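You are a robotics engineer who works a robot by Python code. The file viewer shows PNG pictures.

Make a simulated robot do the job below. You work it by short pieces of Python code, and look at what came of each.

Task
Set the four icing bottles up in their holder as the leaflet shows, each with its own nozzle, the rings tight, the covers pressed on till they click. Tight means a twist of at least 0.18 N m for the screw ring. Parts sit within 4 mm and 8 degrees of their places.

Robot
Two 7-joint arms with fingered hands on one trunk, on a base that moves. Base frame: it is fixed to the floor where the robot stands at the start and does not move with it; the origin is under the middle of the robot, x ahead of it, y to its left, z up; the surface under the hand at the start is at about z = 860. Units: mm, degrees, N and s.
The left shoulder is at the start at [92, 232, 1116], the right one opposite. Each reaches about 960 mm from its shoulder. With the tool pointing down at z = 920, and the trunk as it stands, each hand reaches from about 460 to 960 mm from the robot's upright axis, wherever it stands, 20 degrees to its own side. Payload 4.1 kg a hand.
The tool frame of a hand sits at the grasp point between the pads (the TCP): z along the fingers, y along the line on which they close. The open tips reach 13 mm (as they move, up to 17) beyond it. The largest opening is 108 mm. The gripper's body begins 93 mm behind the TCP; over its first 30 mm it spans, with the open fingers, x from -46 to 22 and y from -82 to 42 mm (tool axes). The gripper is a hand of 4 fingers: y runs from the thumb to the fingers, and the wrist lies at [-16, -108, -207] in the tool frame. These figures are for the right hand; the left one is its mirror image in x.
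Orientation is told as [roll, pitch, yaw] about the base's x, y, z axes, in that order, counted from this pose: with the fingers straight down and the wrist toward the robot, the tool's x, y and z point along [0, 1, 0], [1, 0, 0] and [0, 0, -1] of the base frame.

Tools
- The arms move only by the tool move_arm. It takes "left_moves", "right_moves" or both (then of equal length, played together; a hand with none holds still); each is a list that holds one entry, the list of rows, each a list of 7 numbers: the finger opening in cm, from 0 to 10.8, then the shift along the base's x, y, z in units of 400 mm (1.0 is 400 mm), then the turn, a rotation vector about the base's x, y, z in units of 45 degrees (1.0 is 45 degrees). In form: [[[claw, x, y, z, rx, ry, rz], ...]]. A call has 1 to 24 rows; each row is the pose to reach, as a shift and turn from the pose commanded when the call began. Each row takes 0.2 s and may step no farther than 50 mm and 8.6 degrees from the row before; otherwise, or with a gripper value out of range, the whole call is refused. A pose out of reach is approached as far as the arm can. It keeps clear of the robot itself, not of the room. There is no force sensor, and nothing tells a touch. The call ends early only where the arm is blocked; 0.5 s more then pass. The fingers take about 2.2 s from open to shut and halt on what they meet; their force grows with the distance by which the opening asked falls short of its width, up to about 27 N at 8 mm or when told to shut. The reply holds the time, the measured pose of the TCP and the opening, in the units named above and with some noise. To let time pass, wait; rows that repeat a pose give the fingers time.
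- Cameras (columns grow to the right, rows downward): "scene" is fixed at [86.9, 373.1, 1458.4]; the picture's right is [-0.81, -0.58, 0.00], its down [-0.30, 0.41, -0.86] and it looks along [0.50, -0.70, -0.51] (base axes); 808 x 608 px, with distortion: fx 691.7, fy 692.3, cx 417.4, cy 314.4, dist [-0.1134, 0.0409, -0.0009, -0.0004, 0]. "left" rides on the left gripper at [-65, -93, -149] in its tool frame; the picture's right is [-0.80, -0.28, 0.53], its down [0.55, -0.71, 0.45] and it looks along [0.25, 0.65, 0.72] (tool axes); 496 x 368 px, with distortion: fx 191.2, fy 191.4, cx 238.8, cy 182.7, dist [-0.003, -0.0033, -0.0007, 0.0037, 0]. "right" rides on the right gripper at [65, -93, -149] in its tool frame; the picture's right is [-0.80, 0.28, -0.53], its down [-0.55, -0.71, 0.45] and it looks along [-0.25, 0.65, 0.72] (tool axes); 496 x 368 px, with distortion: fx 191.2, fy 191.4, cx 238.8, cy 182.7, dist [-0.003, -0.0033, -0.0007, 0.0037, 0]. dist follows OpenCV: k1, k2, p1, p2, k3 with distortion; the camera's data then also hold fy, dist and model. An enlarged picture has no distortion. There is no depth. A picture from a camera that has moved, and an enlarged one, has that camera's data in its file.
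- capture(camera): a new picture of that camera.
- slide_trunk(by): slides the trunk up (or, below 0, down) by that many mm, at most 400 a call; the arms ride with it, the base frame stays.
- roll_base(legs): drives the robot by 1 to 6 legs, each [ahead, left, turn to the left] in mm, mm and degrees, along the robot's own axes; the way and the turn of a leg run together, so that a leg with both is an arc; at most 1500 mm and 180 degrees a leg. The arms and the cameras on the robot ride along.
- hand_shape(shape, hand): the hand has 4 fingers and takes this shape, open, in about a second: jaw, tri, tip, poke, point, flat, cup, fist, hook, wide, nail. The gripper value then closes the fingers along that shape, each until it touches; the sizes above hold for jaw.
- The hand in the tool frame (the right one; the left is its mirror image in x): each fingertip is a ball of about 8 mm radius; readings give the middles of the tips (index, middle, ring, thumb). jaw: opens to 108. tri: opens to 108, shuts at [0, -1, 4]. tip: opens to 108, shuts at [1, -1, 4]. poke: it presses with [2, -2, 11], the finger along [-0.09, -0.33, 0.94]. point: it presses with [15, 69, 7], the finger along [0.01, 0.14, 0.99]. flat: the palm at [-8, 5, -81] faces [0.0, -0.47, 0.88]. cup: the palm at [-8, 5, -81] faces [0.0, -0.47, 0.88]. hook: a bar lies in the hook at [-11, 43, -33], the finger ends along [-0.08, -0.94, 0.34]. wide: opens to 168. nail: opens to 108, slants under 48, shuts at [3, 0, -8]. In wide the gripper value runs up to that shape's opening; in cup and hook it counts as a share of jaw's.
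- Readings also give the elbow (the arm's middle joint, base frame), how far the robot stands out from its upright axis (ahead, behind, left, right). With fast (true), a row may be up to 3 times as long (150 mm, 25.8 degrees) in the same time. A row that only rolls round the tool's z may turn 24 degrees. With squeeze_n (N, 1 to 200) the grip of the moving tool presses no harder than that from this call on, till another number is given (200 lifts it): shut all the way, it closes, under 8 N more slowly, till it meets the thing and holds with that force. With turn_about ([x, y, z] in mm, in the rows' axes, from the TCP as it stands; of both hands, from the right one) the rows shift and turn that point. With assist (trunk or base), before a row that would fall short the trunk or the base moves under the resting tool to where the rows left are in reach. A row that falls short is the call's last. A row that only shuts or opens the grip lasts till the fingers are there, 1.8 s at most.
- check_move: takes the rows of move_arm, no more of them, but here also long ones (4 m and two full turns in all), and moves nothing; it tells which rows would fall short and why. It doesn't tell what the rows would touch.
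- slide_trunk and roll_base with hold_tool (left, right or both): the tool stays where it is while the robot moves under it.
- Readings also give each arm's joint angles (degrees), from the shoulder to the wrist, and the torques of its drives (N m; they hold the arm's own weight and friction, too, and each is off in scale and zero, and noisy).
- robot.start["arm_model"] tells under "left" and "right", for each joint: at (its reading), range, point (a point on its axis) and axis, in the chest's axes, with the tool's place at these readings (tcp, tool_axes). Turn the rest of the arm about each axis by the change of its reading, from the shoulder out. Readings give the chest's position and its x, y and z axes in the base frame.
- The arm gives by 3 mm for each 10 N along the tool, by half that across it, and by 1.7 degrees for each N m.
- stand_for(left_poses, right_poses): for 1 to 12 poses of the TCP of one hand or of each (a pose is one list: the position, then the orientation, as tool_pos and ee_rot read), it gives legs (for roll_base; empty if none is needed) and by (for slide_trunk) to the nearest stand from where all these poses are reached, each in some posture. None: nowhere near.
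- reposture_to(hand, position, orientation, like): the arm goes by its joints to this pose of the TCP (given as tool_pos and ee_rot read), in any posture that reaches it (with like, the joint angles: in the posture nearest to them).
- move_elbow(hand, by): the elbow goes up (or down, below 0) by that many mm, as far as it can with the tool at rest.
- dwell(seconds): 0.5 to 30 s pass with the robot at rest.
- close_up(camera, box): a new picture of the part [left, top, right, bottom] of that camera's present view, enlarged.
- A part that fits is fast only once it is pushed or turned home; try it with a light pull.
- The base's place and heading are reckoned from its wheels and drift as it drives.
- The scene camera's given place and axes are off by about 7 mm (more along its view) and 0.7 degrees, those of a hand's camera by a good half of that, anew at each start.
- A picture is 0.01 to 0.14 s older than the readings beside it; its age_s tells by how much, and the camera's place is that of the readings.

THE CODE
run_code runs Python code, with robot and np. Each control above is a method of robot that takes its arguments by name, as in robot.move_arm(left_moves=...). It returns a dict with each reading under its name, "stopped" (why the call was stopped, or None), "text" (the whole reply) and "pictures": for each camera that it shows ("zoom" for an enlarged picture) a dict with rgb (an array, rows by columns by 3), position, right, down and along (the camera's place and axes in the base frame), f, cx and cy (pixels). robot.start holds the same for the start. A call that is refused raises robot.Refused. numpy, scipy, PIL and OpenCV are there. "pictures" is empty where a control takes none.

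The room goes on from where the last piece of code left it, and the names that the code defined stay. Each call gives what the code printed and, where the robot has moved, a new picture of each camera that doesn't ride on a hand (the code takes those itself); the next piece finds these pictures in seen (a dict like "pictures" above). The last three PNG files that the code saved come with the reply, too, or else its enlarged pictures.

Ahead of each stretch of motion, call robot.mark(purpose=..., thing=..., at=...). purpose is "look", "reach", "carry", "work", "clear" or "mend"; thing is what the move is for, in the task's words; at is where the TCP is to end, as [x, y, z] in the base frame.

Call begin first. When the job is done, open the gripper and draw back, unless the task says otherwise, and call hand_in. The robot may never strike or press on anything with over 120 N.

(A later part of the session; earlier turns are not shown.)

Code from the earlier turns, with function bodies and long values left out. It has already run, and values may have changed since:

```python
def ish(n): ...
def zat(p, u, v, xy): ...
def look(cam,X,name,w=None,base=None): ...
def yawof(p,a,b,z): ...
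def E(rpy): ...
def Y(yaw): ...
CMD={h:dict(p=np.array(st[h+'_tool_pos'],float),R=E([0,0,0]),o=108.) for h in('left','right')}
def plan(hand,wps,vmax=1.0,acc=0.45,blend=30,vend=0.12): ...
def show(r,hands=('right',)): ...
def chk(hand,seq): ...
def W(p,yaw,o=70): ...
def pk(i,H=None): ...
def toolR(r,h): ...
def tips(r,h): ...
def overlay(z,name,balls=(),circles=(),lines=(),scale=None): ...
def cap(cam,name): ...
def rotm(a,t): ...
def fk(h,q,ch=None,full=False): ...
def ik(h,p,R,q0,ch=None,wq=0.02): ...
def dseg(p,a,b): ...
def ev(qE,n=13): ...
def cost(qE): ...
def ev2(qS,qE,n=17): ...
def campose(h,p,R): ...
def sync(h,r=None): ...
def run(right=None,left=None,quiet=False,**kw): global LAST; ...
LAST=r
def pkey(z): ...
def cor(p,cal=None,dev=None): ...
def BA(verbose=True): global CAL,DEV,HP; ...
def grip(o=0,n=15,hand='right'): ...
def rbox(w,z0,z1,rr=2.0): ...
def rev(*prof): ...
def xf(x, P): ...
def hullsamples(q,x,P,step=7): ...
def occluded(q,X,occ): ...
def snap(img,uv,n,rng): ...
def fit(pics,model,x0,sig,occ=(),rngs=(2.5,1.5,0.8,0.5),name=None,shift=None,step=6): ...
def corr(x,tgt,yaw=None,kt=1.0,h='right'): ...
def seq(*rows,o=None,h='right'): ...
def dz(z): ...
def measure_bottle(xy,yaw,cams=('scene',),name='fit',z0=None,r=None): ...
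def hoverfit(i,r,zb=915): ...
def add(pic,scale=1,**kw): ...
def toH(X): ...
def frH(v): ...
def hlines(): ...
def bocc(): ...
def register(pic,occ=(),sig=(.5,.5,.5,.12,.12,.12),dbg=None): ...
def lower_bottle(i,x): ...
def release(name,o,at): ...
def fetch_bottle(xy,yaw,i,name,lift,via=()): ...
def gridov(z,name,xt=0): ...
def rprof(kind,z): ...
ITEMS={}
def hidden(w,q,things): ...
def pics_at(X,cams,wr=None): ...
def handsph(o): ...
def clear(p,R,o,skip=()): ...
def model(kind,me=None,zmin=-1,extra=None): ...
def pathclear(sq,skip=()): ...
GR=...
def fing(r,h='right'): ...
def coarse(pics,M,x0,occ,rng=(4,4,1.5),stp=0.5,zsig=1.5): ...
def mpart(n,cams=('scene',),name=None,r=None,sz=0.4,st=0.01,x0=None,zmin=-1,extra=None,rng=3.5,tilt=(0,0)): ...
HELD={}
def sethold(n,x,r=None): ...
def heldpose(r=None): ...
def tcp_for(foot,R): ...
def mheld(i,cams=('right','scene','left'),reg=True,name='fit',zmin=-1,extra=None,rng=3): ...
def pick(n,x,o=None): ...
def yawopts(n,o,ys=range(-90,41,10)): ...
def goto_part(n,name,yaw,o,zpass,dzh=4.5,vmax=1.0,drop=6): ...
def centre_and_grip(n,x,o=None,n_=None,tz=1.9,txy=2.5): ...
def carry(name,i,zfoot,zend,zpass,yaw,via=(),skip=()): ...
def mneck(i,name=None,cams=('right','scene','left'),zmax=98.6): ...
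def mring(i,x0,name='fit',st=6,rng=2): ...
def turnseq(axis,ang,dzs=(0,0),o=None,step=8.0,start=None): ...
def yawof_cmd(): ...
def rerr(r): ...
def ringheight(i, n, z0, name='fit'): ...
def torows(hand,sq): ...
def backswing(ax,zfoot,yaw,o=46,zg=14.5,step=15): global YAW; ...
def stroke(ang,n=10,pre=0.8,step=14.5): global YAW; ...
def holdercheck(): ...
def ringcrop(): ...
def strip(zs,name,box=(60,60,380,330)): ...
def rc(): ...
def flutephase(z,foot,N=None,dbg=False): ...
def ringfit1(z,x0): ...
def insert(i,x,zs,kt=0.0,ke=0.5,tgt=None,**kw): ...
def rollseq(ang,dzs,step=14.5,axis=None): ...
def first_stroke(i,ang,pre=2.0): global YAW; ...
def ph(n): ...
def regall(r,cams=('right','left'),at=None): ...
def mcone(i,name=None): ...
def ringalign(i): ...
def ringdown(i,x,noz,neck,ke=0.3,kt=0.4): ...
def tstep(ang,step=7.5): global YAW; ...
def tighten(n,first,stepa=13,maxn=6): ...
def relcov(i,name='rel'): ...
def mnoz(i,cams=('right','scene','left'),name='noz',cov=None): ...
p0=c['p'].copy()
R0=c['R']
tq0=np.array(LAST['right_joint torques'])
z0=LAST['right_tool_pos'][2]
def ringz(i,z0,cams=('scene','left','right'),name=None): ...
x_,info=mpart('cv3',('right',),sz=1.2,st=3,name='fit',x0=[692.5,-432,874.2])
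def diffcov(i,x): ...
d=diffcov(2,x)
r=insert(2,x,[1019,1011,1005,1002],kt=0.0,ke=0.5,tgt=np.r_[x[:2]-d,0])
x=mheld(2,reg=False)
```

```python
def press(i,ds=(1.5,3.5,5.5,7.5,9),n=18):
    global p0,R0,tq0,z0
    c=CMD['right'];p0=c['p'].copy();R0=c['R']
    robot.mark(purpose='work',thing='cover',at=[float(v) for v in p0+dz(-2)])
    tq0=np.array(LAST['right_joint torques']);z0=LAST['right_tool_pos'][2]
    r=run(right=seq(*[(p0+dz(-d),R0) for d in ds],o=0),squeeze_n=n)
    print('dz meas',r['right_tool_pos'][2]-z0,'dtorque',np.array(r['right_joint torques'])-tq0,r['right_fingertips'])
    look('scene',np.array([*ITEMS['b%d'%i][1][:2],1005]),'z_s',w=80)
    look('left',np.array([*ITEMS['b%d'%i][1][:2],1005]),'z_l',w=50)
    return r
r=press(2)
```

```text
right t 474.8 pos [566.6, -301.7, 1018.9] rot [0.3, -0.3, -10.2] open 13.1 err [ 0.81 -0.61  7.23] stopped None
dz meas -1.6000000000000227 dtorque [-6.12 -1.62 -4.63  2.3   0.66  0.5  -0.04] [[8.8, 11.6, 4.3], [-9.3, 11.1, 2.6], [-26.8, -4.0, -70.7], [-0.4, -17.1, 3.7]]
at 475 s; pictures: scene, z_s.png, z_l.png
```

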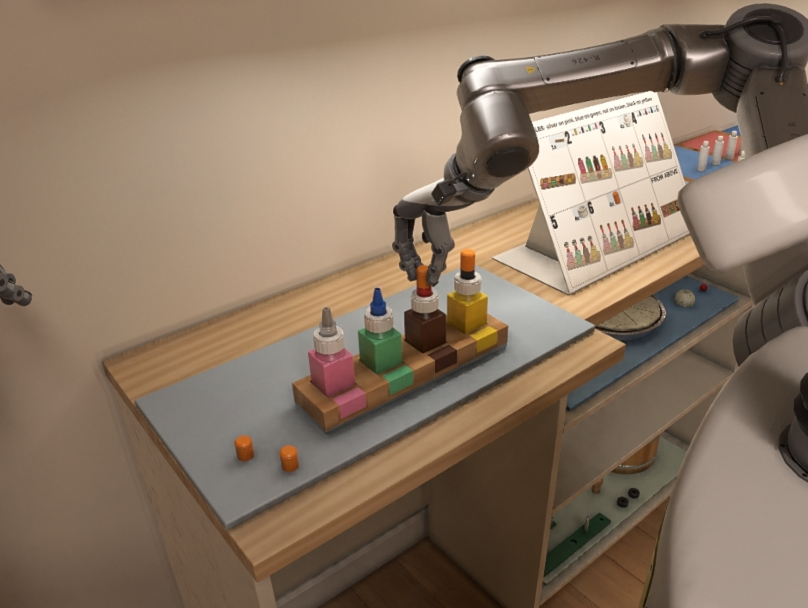

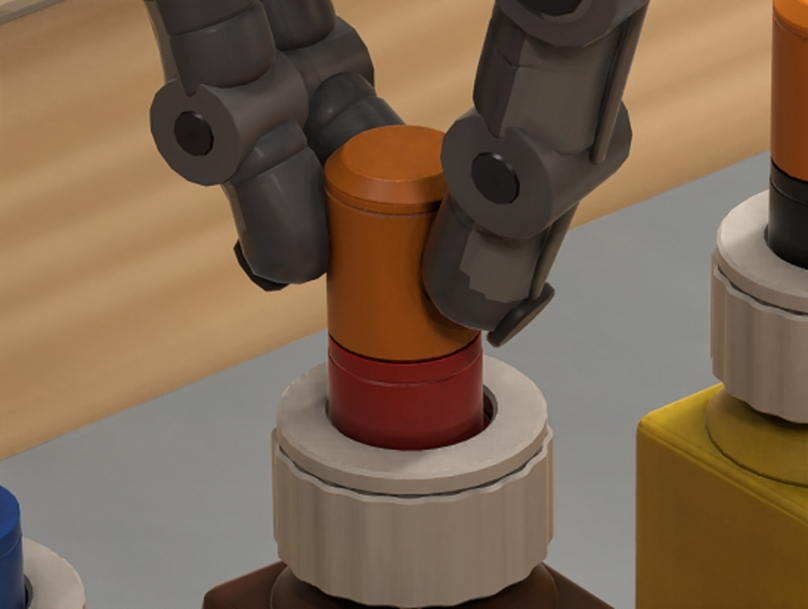

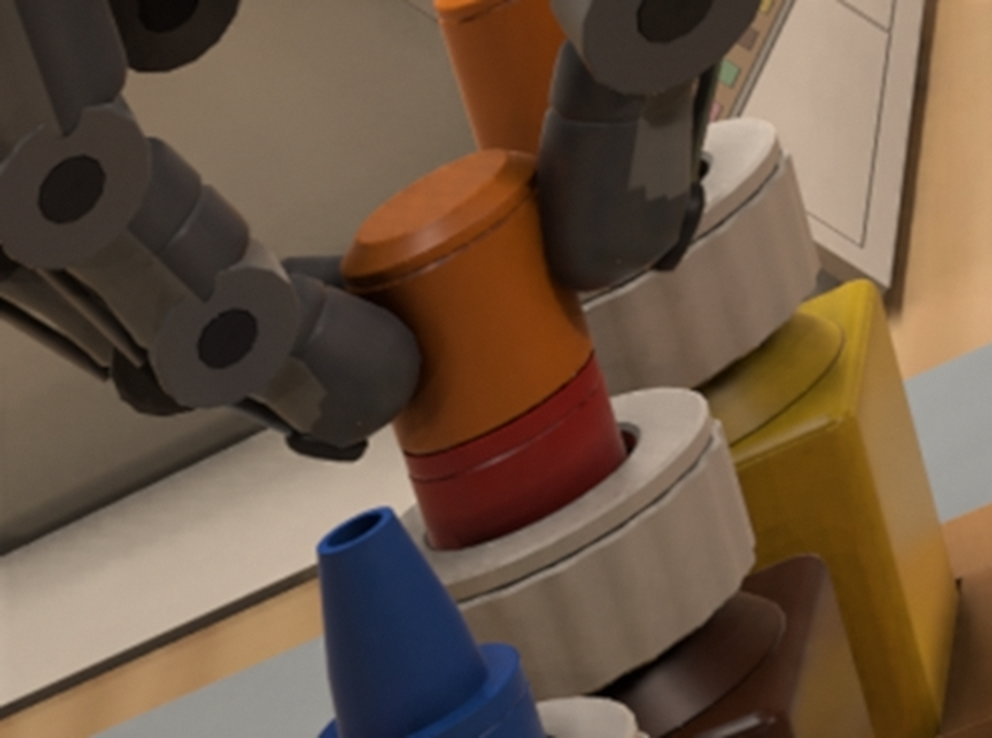

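```python
def pull(i,zrest,up=4,n=14):
    # zrest: commanded offset from p0 at which the cover just sits
    r=run(right=seq(*[(p0+dz(d),R0) for d in (zrest-3,zrest+0.5,zrest+up*0.7,zrest+up)],o=0),squeeze_n=n)
    print('dz meas',r['right_tool_pos'][2]-z0,'dtorque',np.array(r['right_joint torques'])-tq0,r['right_fingertips'])
    look('scene',np.array([*ITEMS['b%d'%i][1][:2],1005]),'z_s',w=80)
    look('left',np.array([*ITEMS['b%d'%i][1][:2],1005]),'z_l',w=50)
    return r
r=pull(2,-1.6)
```

```text
right t 476.1 pos [565.8, -301.4, 1023.1] rot [0.2, 0.0, -10.2] open 11.1 err [ 0.01 -0.31  0.03] stopped None
dz meas 2.6000000000000227 dtorque [ 1.48 -0.85  1.9  -0.36 -0.04 -0.09  0.13] [[10.0, 11.3, 4.1], [-8.8, 12.3, 4.8], [-26.8, -4.0, -70.7], [-0.4, -17.1, 3.7]]
at 476 s; pictures: scene, z_s.png, z_l.png
```

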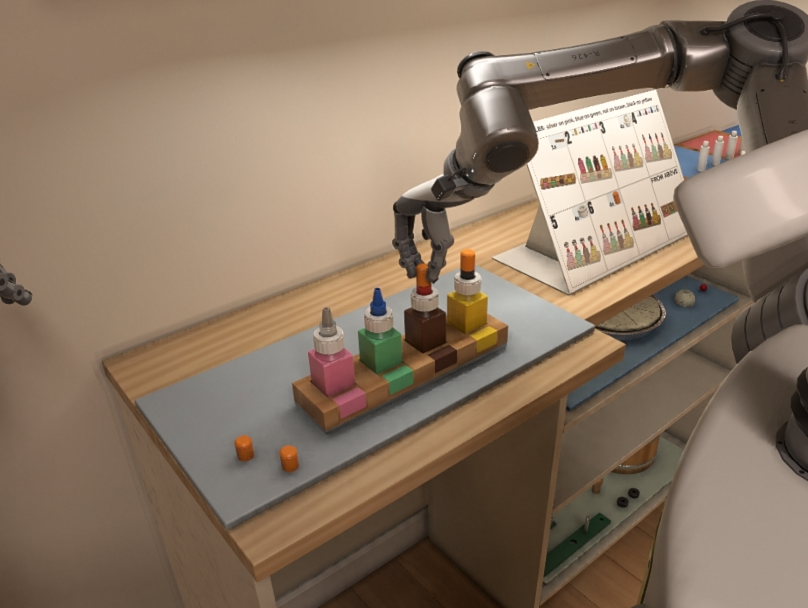

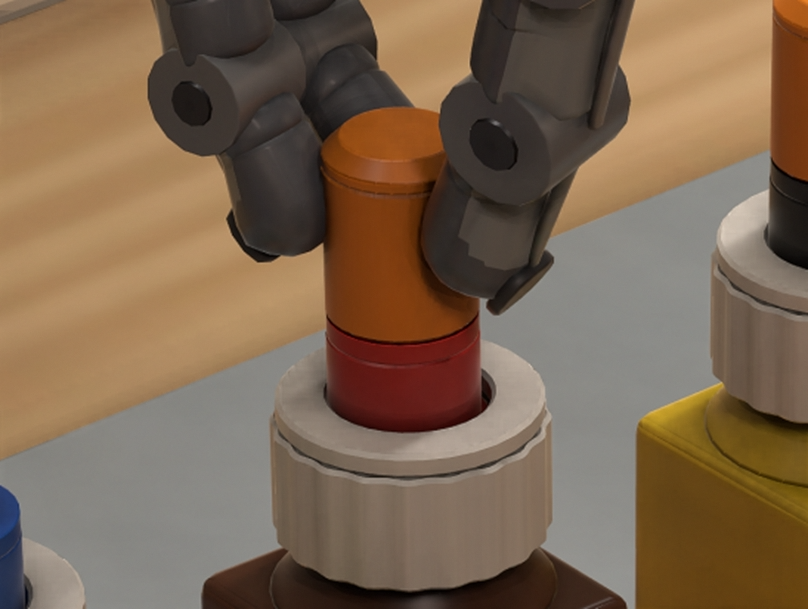

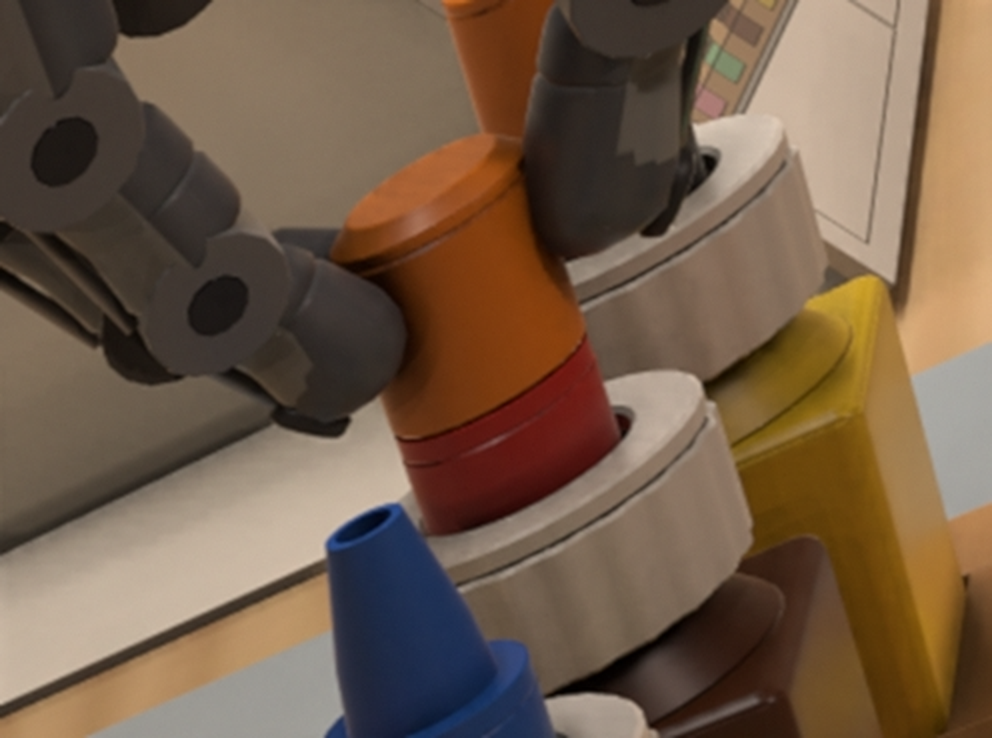

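```python
r=run(right=seq(*[(p0+dz(d),R0) for d in (0.3,-1.0)],o=0))
release('cover',36,[566,-302,1058])
ITEMS['cv3']=('cover',np.array([565.0,-301.0,1000.8]))
xc,info=mpart('cv3',('scene','left'),sz=1.2,st=1.5,name=None);print(xc,info)
print(yawopts('cv1',33));print(yawopts('cv2',33))
```

```text
right t 477.8 pos [566.9, -300.9, 1020.5] rot [0.2, -0.1, -10.1] open 11.4 err [1.11 0.19 0.83] stopped None
[ 563.78 -298.71 1002.15   -0.35   -0.28   -0.  ] [(81, 0.93), (53, 0.64)]
[(-90, 28.6, 'cv2'), (-80, 31.6, 'cv2'), (-70, 33.7, 'cv2'), (-60, 34.3, 'cv2'), (-50, 33.7, 'cv2'), (-40, 28.5, 'cv2'), (-30, 23.4, 'cv2'), (-20, 18.7, 'cv2'), (-10, 14.6, 'cv2'), (0, 11.6, 'cv2'), (10, 10.1, 'cv2'), (20, 10.2, 'cv2'), (30, 11.9, 'cv2'), (40, 15.1, 'cv2')]
[(-90, 11.1, 'holder'), (-80, 9.4, 'holder'), (-70, 10.2, 'holder'), (-60, 14.3, 'holder'), (-50, 19.6, 'holder'), (-40, 22.1, 'cv1'), (-30, 16.4, 'cv1'), (-20, 11.4, 'cv1'), (-10, 7.2, 'cv1'), (0, 4.2, 'cv1'), (10, 3.8, 'cv1'), (20, 4.8, 'cv1'), (30, 3.7, 'cv1'), (40, 5.1, 'cv1')]
at 479 s; pictures: scene, 1441_zoom.png, 1443_zoom.png
```

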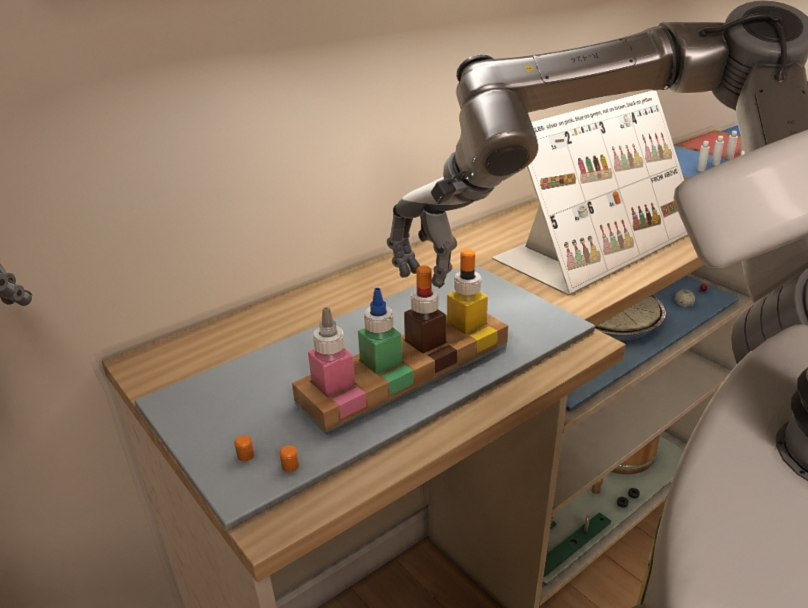

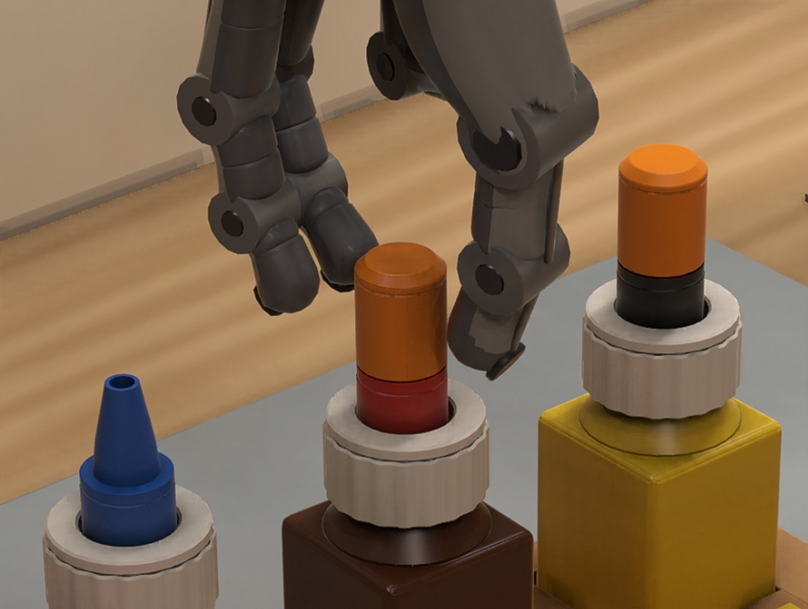

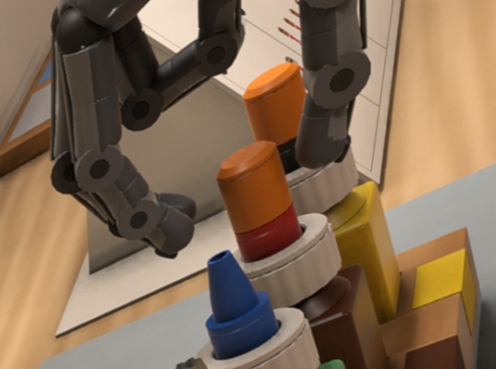

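```python
x=goto_part('cv1','cover',-30,33,1058,drop=3)
```

```text
clear ((23.8, 'cv3'), 0) (23.8, 'cv2')
right t 483.3 pos [630.6, -10.4, 896.4] rot [0.2, 0.1, -30.0] open 33.7 err [ 0.5  -1.02 -0.31] stopped None
[116.0, 29.8, -111.0, 89.7, -96.4, 70.5, -66.3]
cv1 [632.07  -9.19 874.21] [(93, 0.86)] moved [ 1.51  0.8  -0.  ]
at 483 s; pictures: scene, fit.png
```

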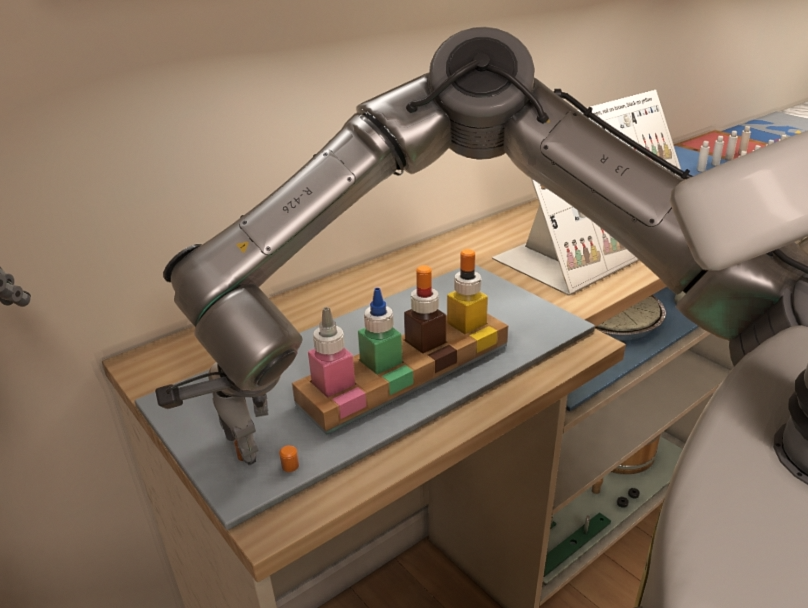

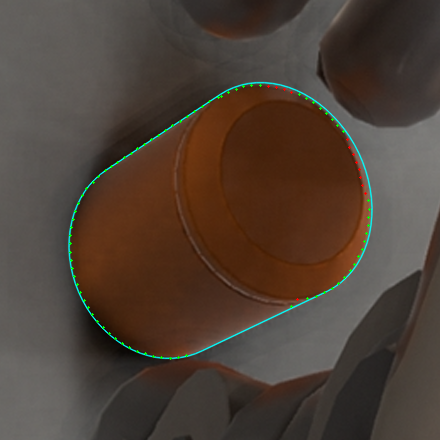

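```python
r=pick('cv1',x,o=31)
x_,info=mpart('cv1',('right',),sz=0.01,name='fit');print(x_[:3],info)
sethold('cv1',[*x_[:3],0,0]);print(HELD)
```

```text
right t 484.1 pos [631.6, -9.3, 891.0] rot [0.1, 0.1, -30.0] open 31.0 err [ 0.17 -1.08 -1.28] stopped None
left over [0.01 0.72 1.21]
right t 485.4 pos [631.5, -9.3, 891.0] rot [0.1, 0.1, -30.0] open 13.4 err [ 0.07 -1.08 -1.28] stopped None
[[10.0, 11.1, 3.2], [-9.3, 13.5, 3.8], [-26.9, -7.9, -61.4], [-0.6, -16.3, 2.7]]
[629.88  -9.75 874.21] [(53, 0.92)]
{'n': 'cv1', 'loc': array([-1.23, -1.15, 16.79]), 'ax': array([ 0., -0., -1.])}
at 485 s; pictures: scene, fit.png
```

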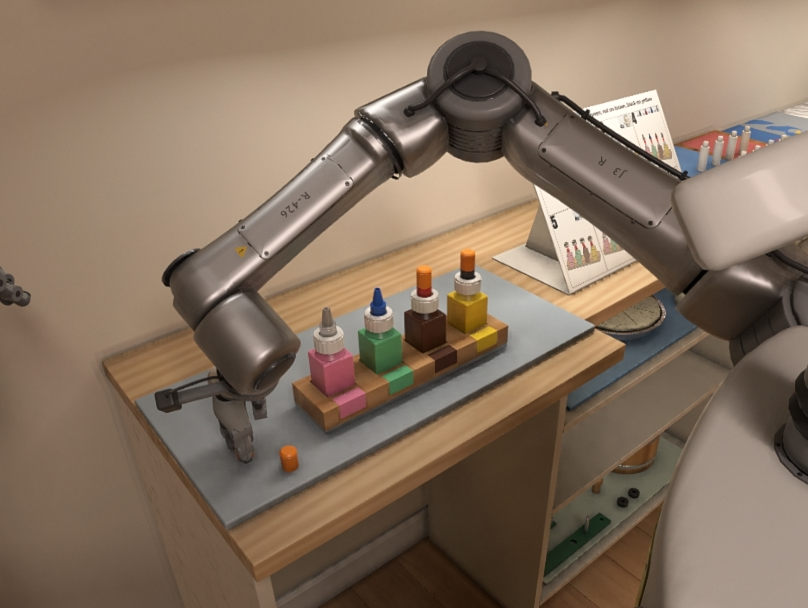

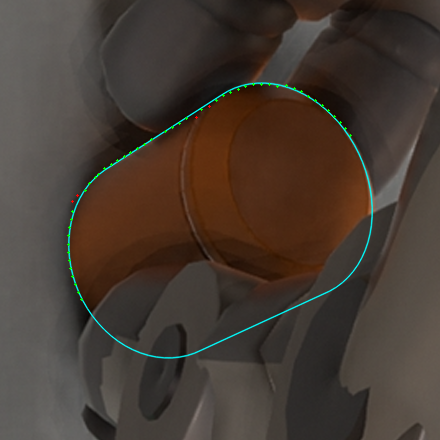

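```python
HELD['loc']=np.array([-0.7,-0.3,17.2]);HELD['ax']=np.array([0,0,-1.])
r=carry('cover',1,1026,1000.3,1038,-10,skip=('blue',))
x=mheld(1)
d=diffcov(1,x);print(r['right_fingertips'])
z=look('scene',np.array([*ITEMS['b1'][1][:2],1020]),'z_s',w=80)
```

```text
clear ((21.3, 'silver'), 7)
right t 489.3 pos [587.2, -225.4, 1042.3] rot [-0.2, 0.1, -10.1] open 13.2 err [ 1.18 -0.84 -0.9 ] stopped None
[123.1, 74.4, -107.9, 110.5, -94.9, 65.0, -108.3] 13.2
[('right', (array([ 0.33,  0.41, -0.72, -0.06,  0.04, -0.06]), 290, 0.7)), ('left', (array([ 0.42, -0.62,  0.33,  0.18, -0.1 ,  0.03]), 371, 0.51))]
held [ 587.56 -226.77 1024.09    0.21    1.57] [(45, 0.82), (41, 0.8), (31, 0.55)] vs predicted [ 0.81 -0.68 -1.02] offset [ 1.96 -1.57]
nozzle ('scene',) [ 586.78 -226.51  982.99] [(59, 1.0)]
scene cover [ 587.89 -226.74 1024.07] [(41, 1.0)] diff [ 1.11 -0.23]
nozzle ('left',) [ 585.48 -226.98  982.96] [(36, 0.69)]
left cover [ 586.42 -226.92 1024.04] [(34, 0.74)] diff [0.94 0.06]
nozzle ('right',) [ 586.25 -226.62  983.03] [(23, 0.91)]
right cover [ 587.44 -226.83 1024.12] [(44, 0.86)] diff [ 1.19 -0.21]
diff [ 1.1  -0.15]
[[10.0, 11.1, 3.2], [-10.3, 14.0, 4.0], [-26.7, -5.1, -70.8], [0.7, -15.8, 3.4]]
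at 489 s; pictures: scene, fit.png, z_s.png
```

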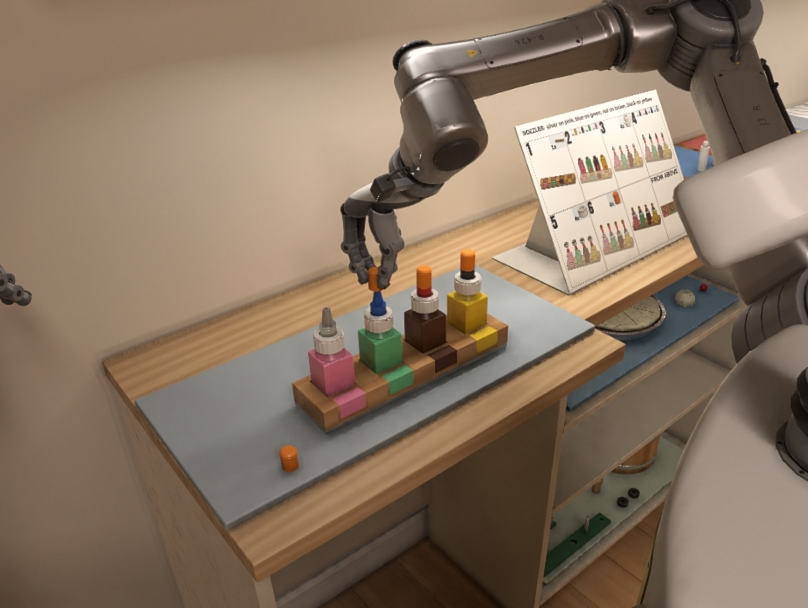

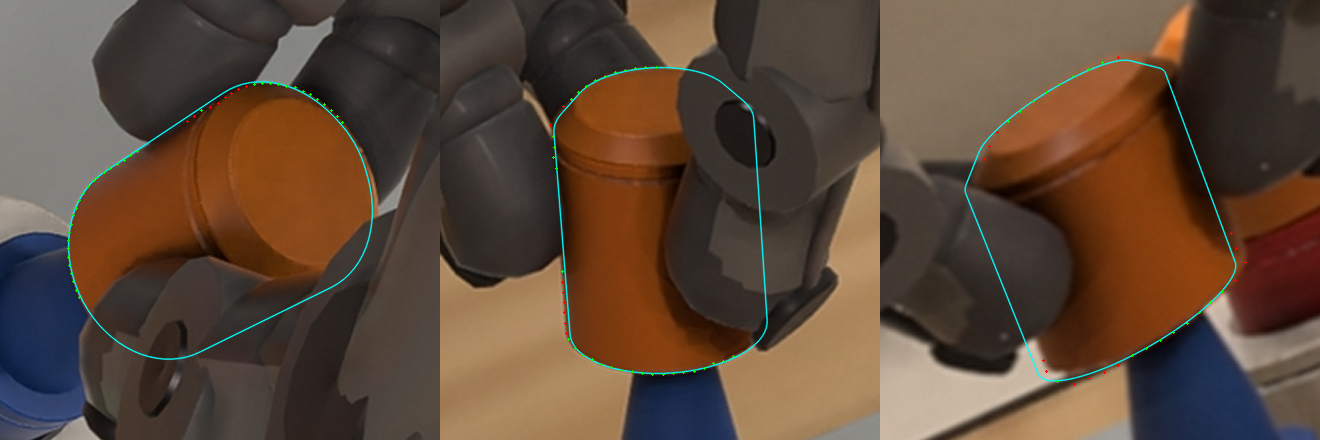

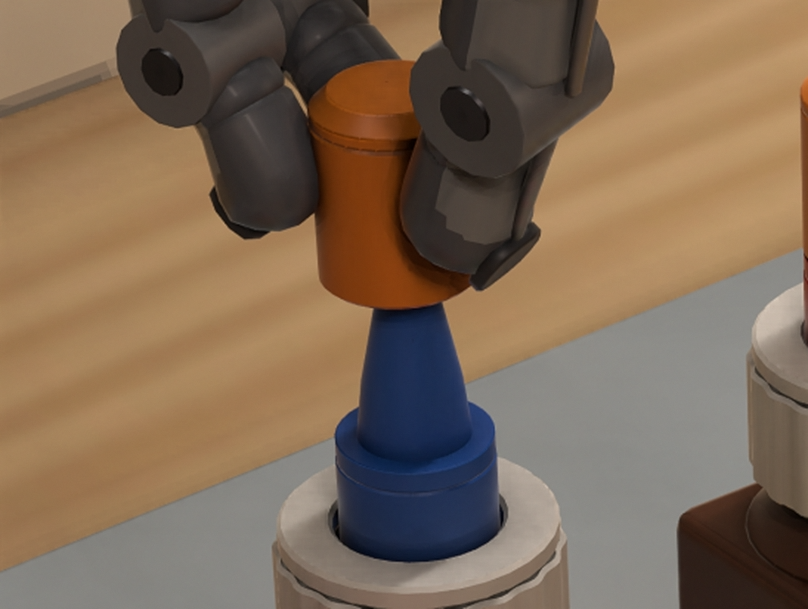

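```python
x=np.r_[x[:3],0.1,1.2,0]
r=insert(1,x,[1018,1011,1005,1002],kt=0.6,ke=0.5,tgt=np.r_[x[:2]-d,0])
print(r['right_fingertips'])
z=look('scene',np.array([*ITEMS['b1'][1][:2],1005]),'z_s',w=80)
z=look('left',np.array([*ITEMS['b1'][1][:2],1005]),'z_l',w=50)
z=look('right',np.array([*ITEMS['b1'][1][:2],1005]),'z_r',w=110)
```

```text
right t 490.6 pos [584.9, -226.3, 1020.6] rot [0.0, -0.6, -10.1] open 14.0 err [-0.36 -1.49 -0.04] stopped None
err change [-1.55 -0.65  0.86] torques [17.8, -2.02, 8.36, -5.64, 0.35, -0.1, 0.28]
[[9.7, 9.9, 4.0], [-8.7, 14.3, 3.9], [-26.7, -5.1, -70.8], [0.7, -15.8, 3.4]]
at 491 s; pictures: scene, z_s.png, z_l.png, z_r.png
```

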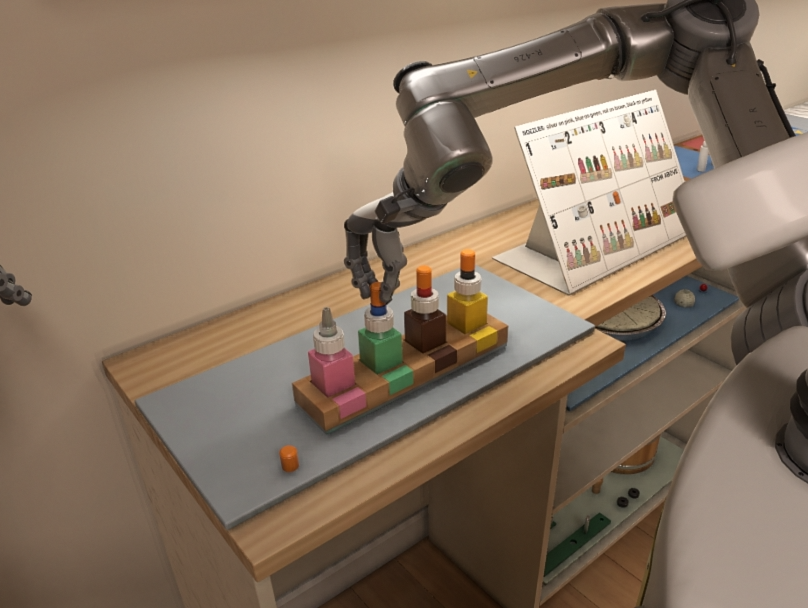

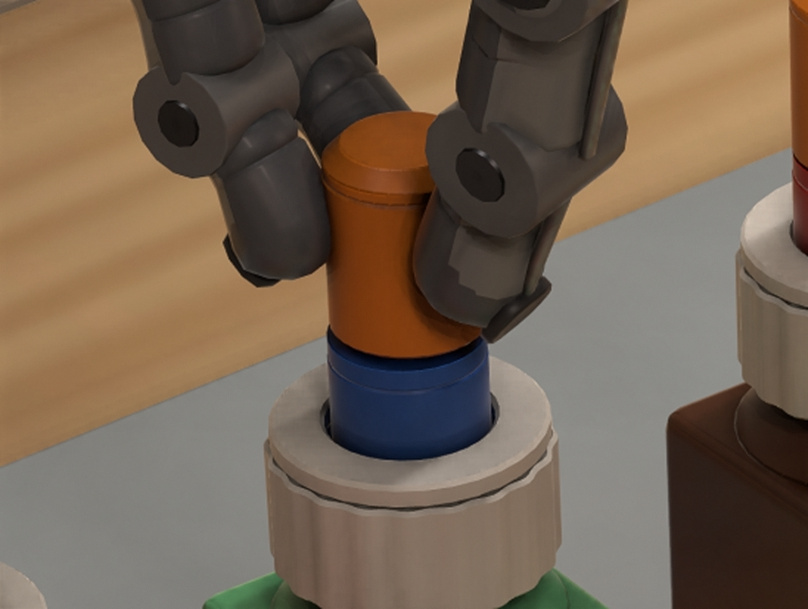

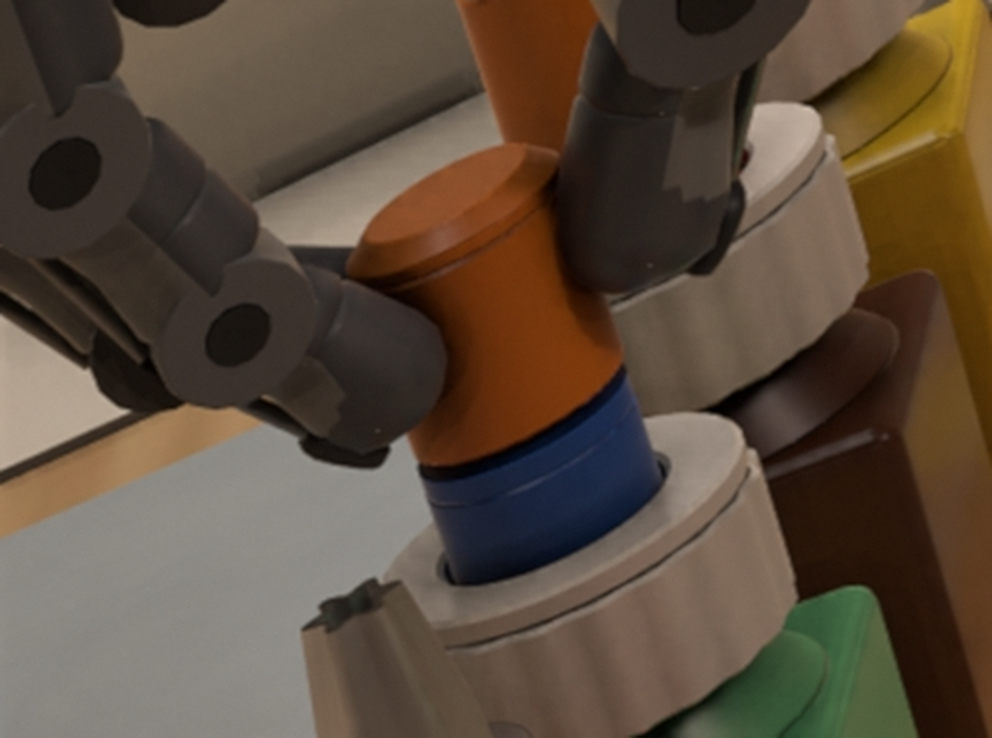

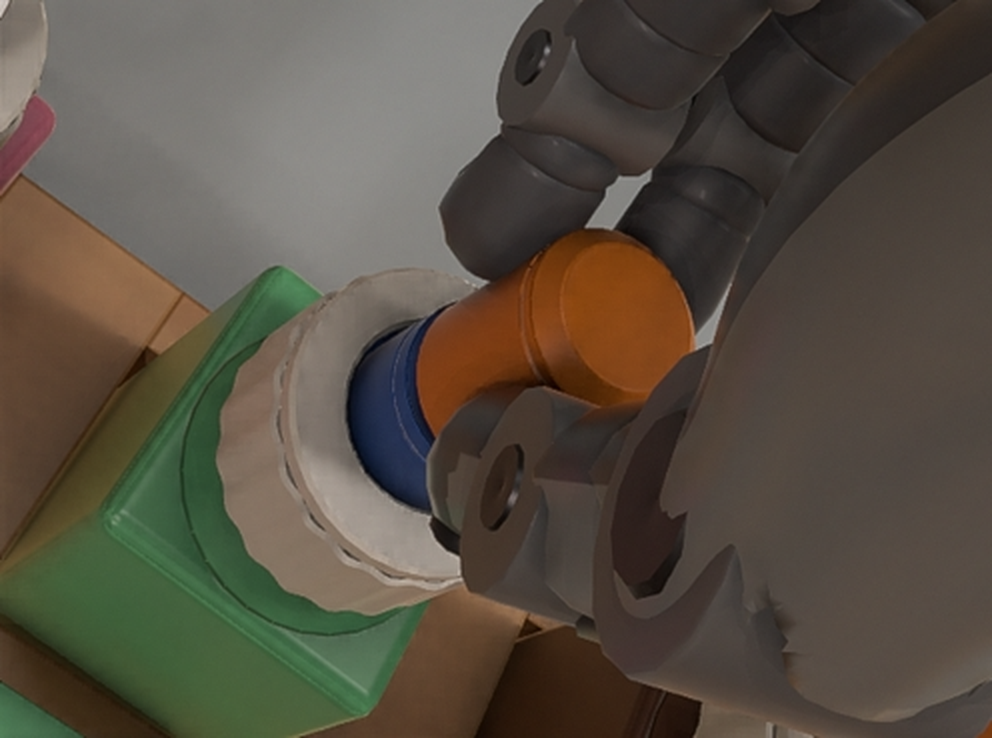

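```python
r=press(1,n=17)
```

```text
right t 492.1 pos [586.6, -224.8, 1018.8] rot [0.2, -1.1, -10.1] open 13.2 err [1.34 0.01 7.16] stopped None
dz meas -1.8000000000000682 dtorque [-7.75 -1.7  -5.07  2.98  0.67  0.69 -0.19] [[9.0, 9.7, 3.7], [-9.1, 13.3, 2.7], [-26.7, -5.1, -70.8], [-0.3, -14.4, 2.4]]
at 492 s; pictures: scene, z_s.png, z_l.png
```

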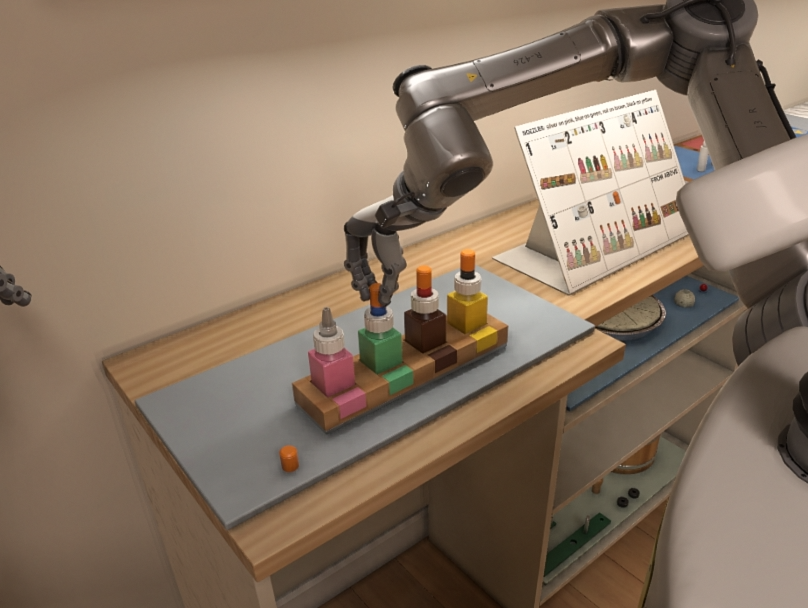

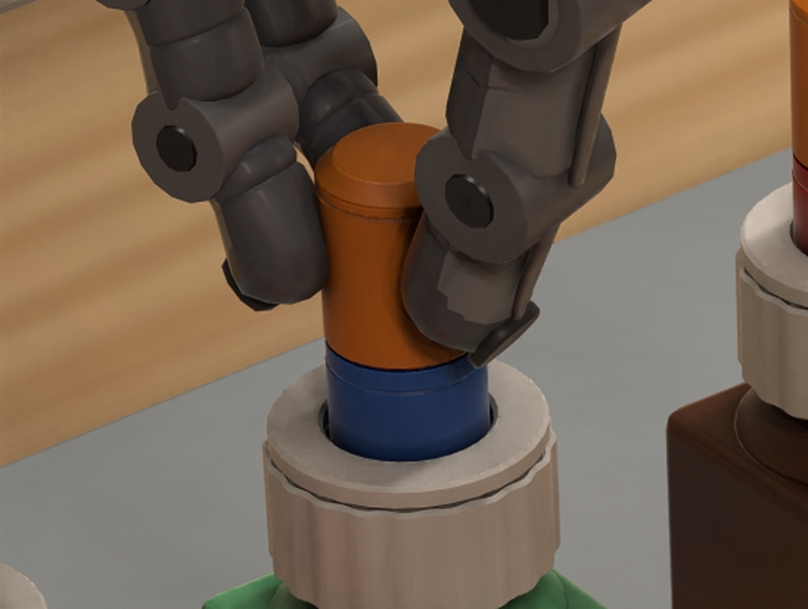

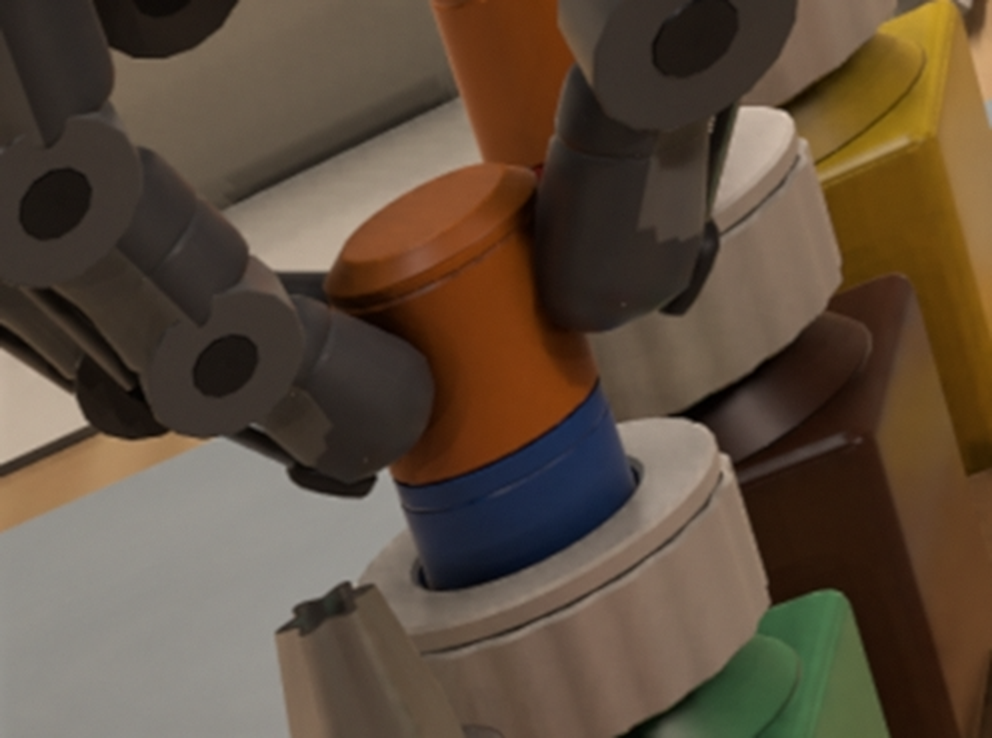

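```python
r=pull(1,-1.6,up=4.3,n=12)
```

```text
right t 493.4 pos [584.6, -225.4, 1022.1] rot [-0.1, -0.6, -10.1] open 12.0 err [-0.66 -0.59 -1.24] stopped None
dz meas 1.5 dtorque [ 0.64  0.29  1.09 -0.1  -0.09 -0.25 -0.02] [[10.0, 11.1, 3.6], [-8.7, 12.8, 3.3], [-26.7, -5.1, -70.8], [-0.3, -15.8, 3.3]]
at 493 s; pictures: scene, z_s.png, z_l.png
```

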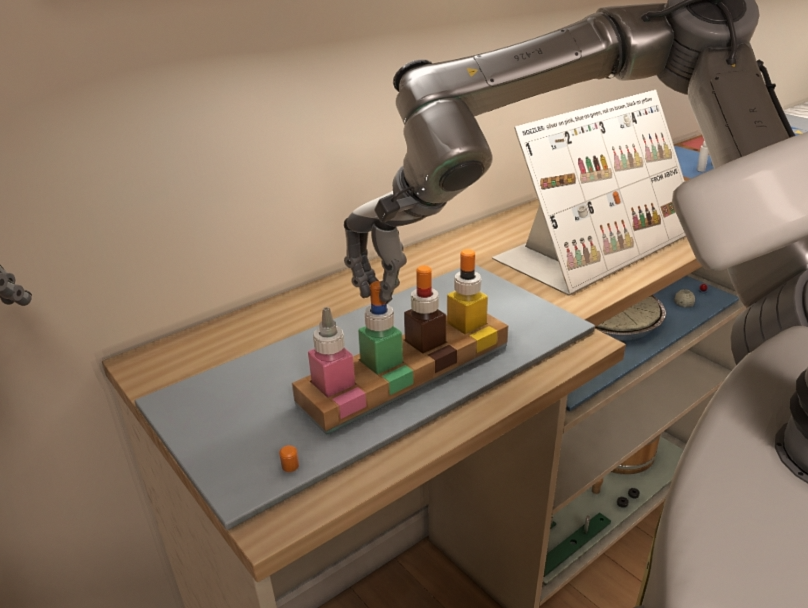

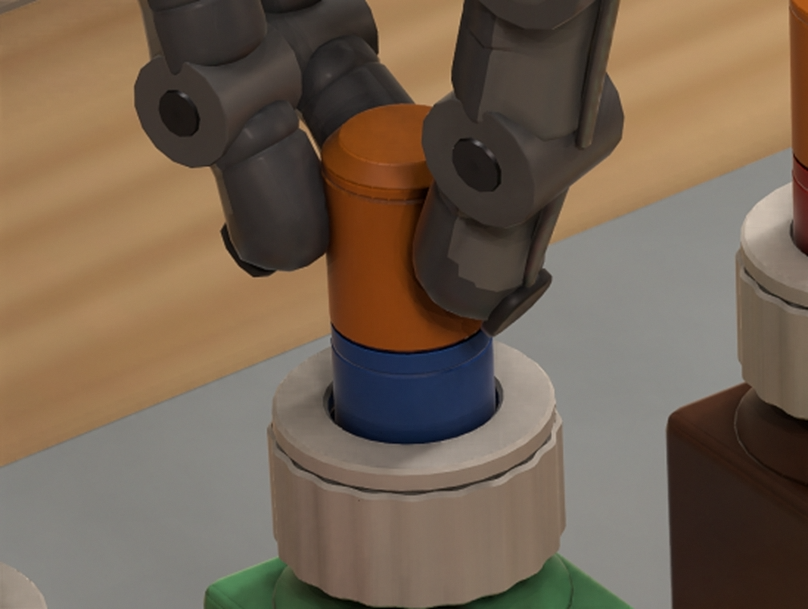

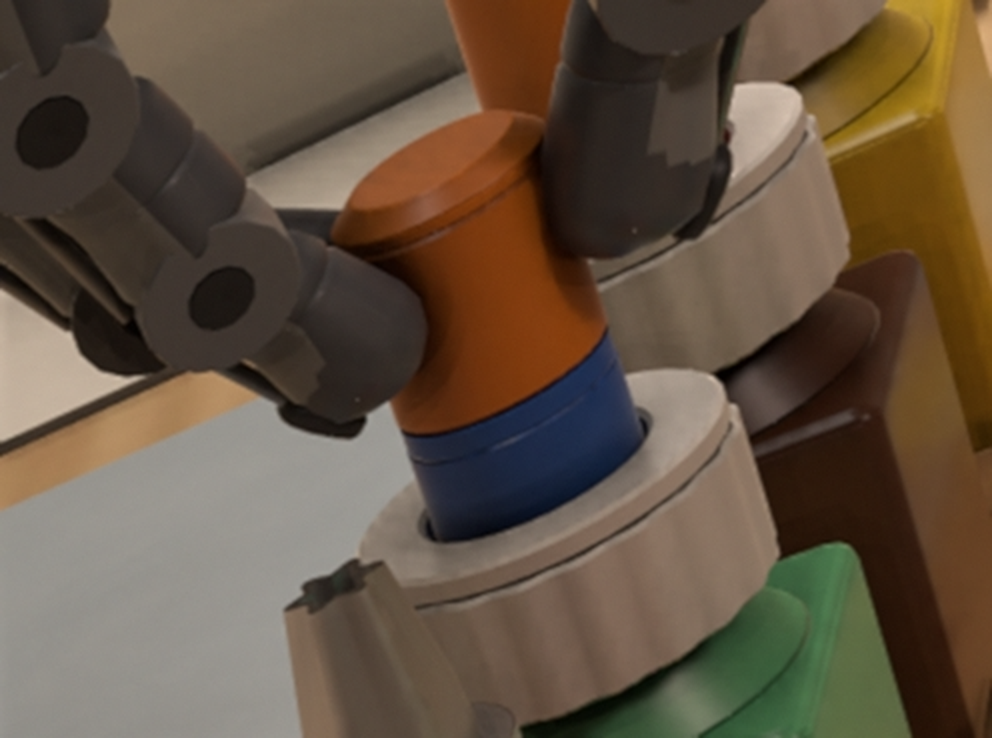

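```python
r=run(right=seq(*[(p0+dz(d),R0) for d in (0.3,-1.2)],o=0))
release('cover',36,[586,-226,1058])
ITEMS['cv1']=('cover',np.array([586.0,-226.3,1000.8]))
print(yawopts('cv2',33))
z=look('scene',np.array([*ITEMS['b1'][1][:2],1005]),'z_s',w=80)
x=goto_part('cv2','cover',-42,33,1058,drop=3)
```

```text
right t 495.1 pos [585.5, -224.4, 1020.0] rot [0.0, -0.6, -10.1] open 14.1 err [0.24 0.41 0.56] stopped None
[(-90, 11.1, 'holder'), (-80, 9.4, 'holder'), (-70, 10.2, 'holder'), (-60, 14.3, 'holder'), (-50, 19.6, 'holder'), (-40, 26.0, 'holder'), (-30, 29.1, 'holder'), (-20, 31.1, 'holder'), (-10, 34.4, 'holder'), (0, 37.8, 'holder'), (10, 38.1, 'holder'), (20, 39.6, 'holder'), (30, 42.2, 'holder'), (40, 40.9, 'holder')]
clear ((21.1, 'cv1'), 0) (25.3, 'holder')
right t 499.7 pos [573.1, -29.4, 895.6] rot [-0.2, 0.0, -41.9] open 33.5 err [ 0.89 -1.11 -1.11] stopped None
[118.7, 29.7, -111.9, 97.9, -92.0, 77.0, -50.5]
cv2 [573.23 -29.09 874.21] [(91, 0.97)] moved [ 0.7  -0.11 -0.  ]
at 500 s; pictures: scene, z_s.png, fit.png
```

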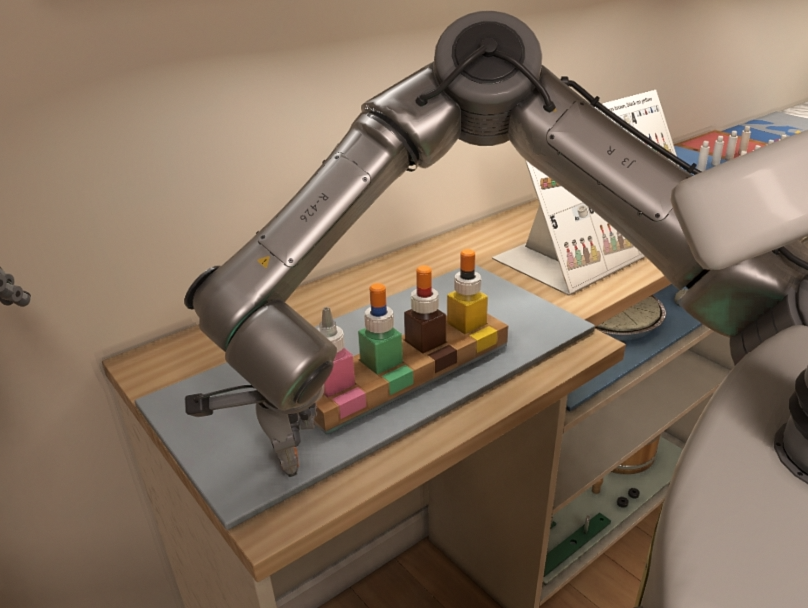

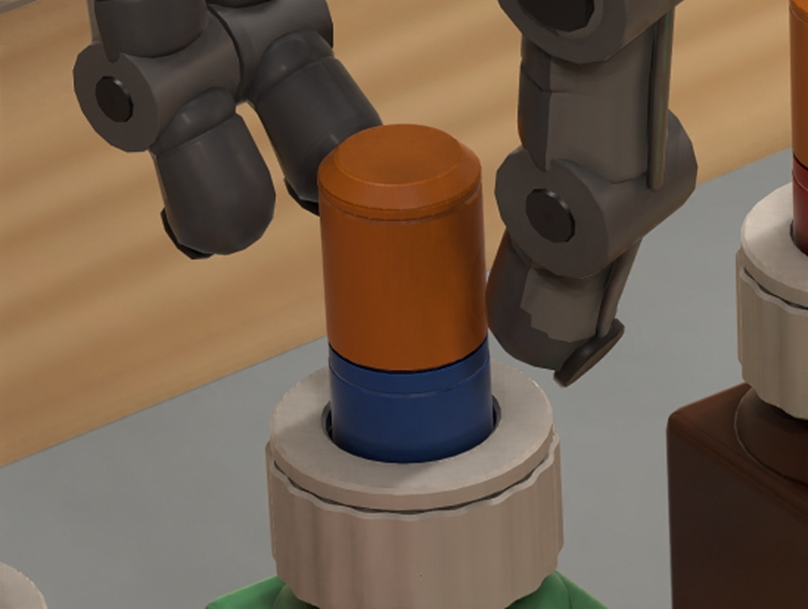

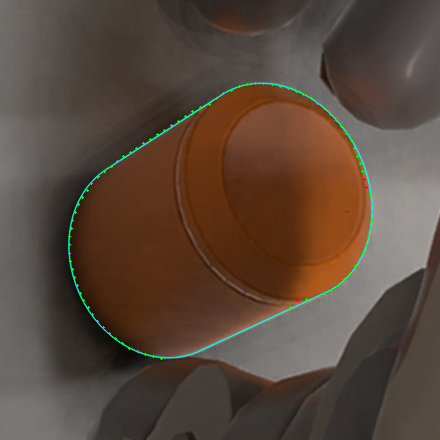

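```python
GR['cover']['off']=(0.1,0.3)
r=pick('cv2',x,o=31)
x_,info=mpart('cv2',('right',),sz=0.01,name='fit');print(x_[:3],info)
sethold('cv2',[*x_[:3],0,0]);print(HELD)
```

```text
right t 500.5 pos [572.5, -28.7, 893.4] rot [-0.2, 0.0, -41.9] open 31.1 err [-0.13 -0.12  0.97] stopped None
left over [ 0.44 -0.27 -1.19]
right t 501.8 pos [572.8, -28.3, 893.0] rot [-0.2, 0.0, -41.9] open 14.6 err [0.17 0.28 0.57] stopped None
[[9.3, 12.9, 4.0], [-8.3, 14.4, 4.1], [-26.3, -8.1, -59.9], [-0.5, -16.5, 3.1]]
[573.21 -29.42 874.21] [(54, 1.0)]
{'n': 'cv2', 'loc': array([-0.5 ,  1.05, 18.79]), 'ax': array([-0.,  0., -1.])}
at 502 s; pictures: scene, fit.png
```

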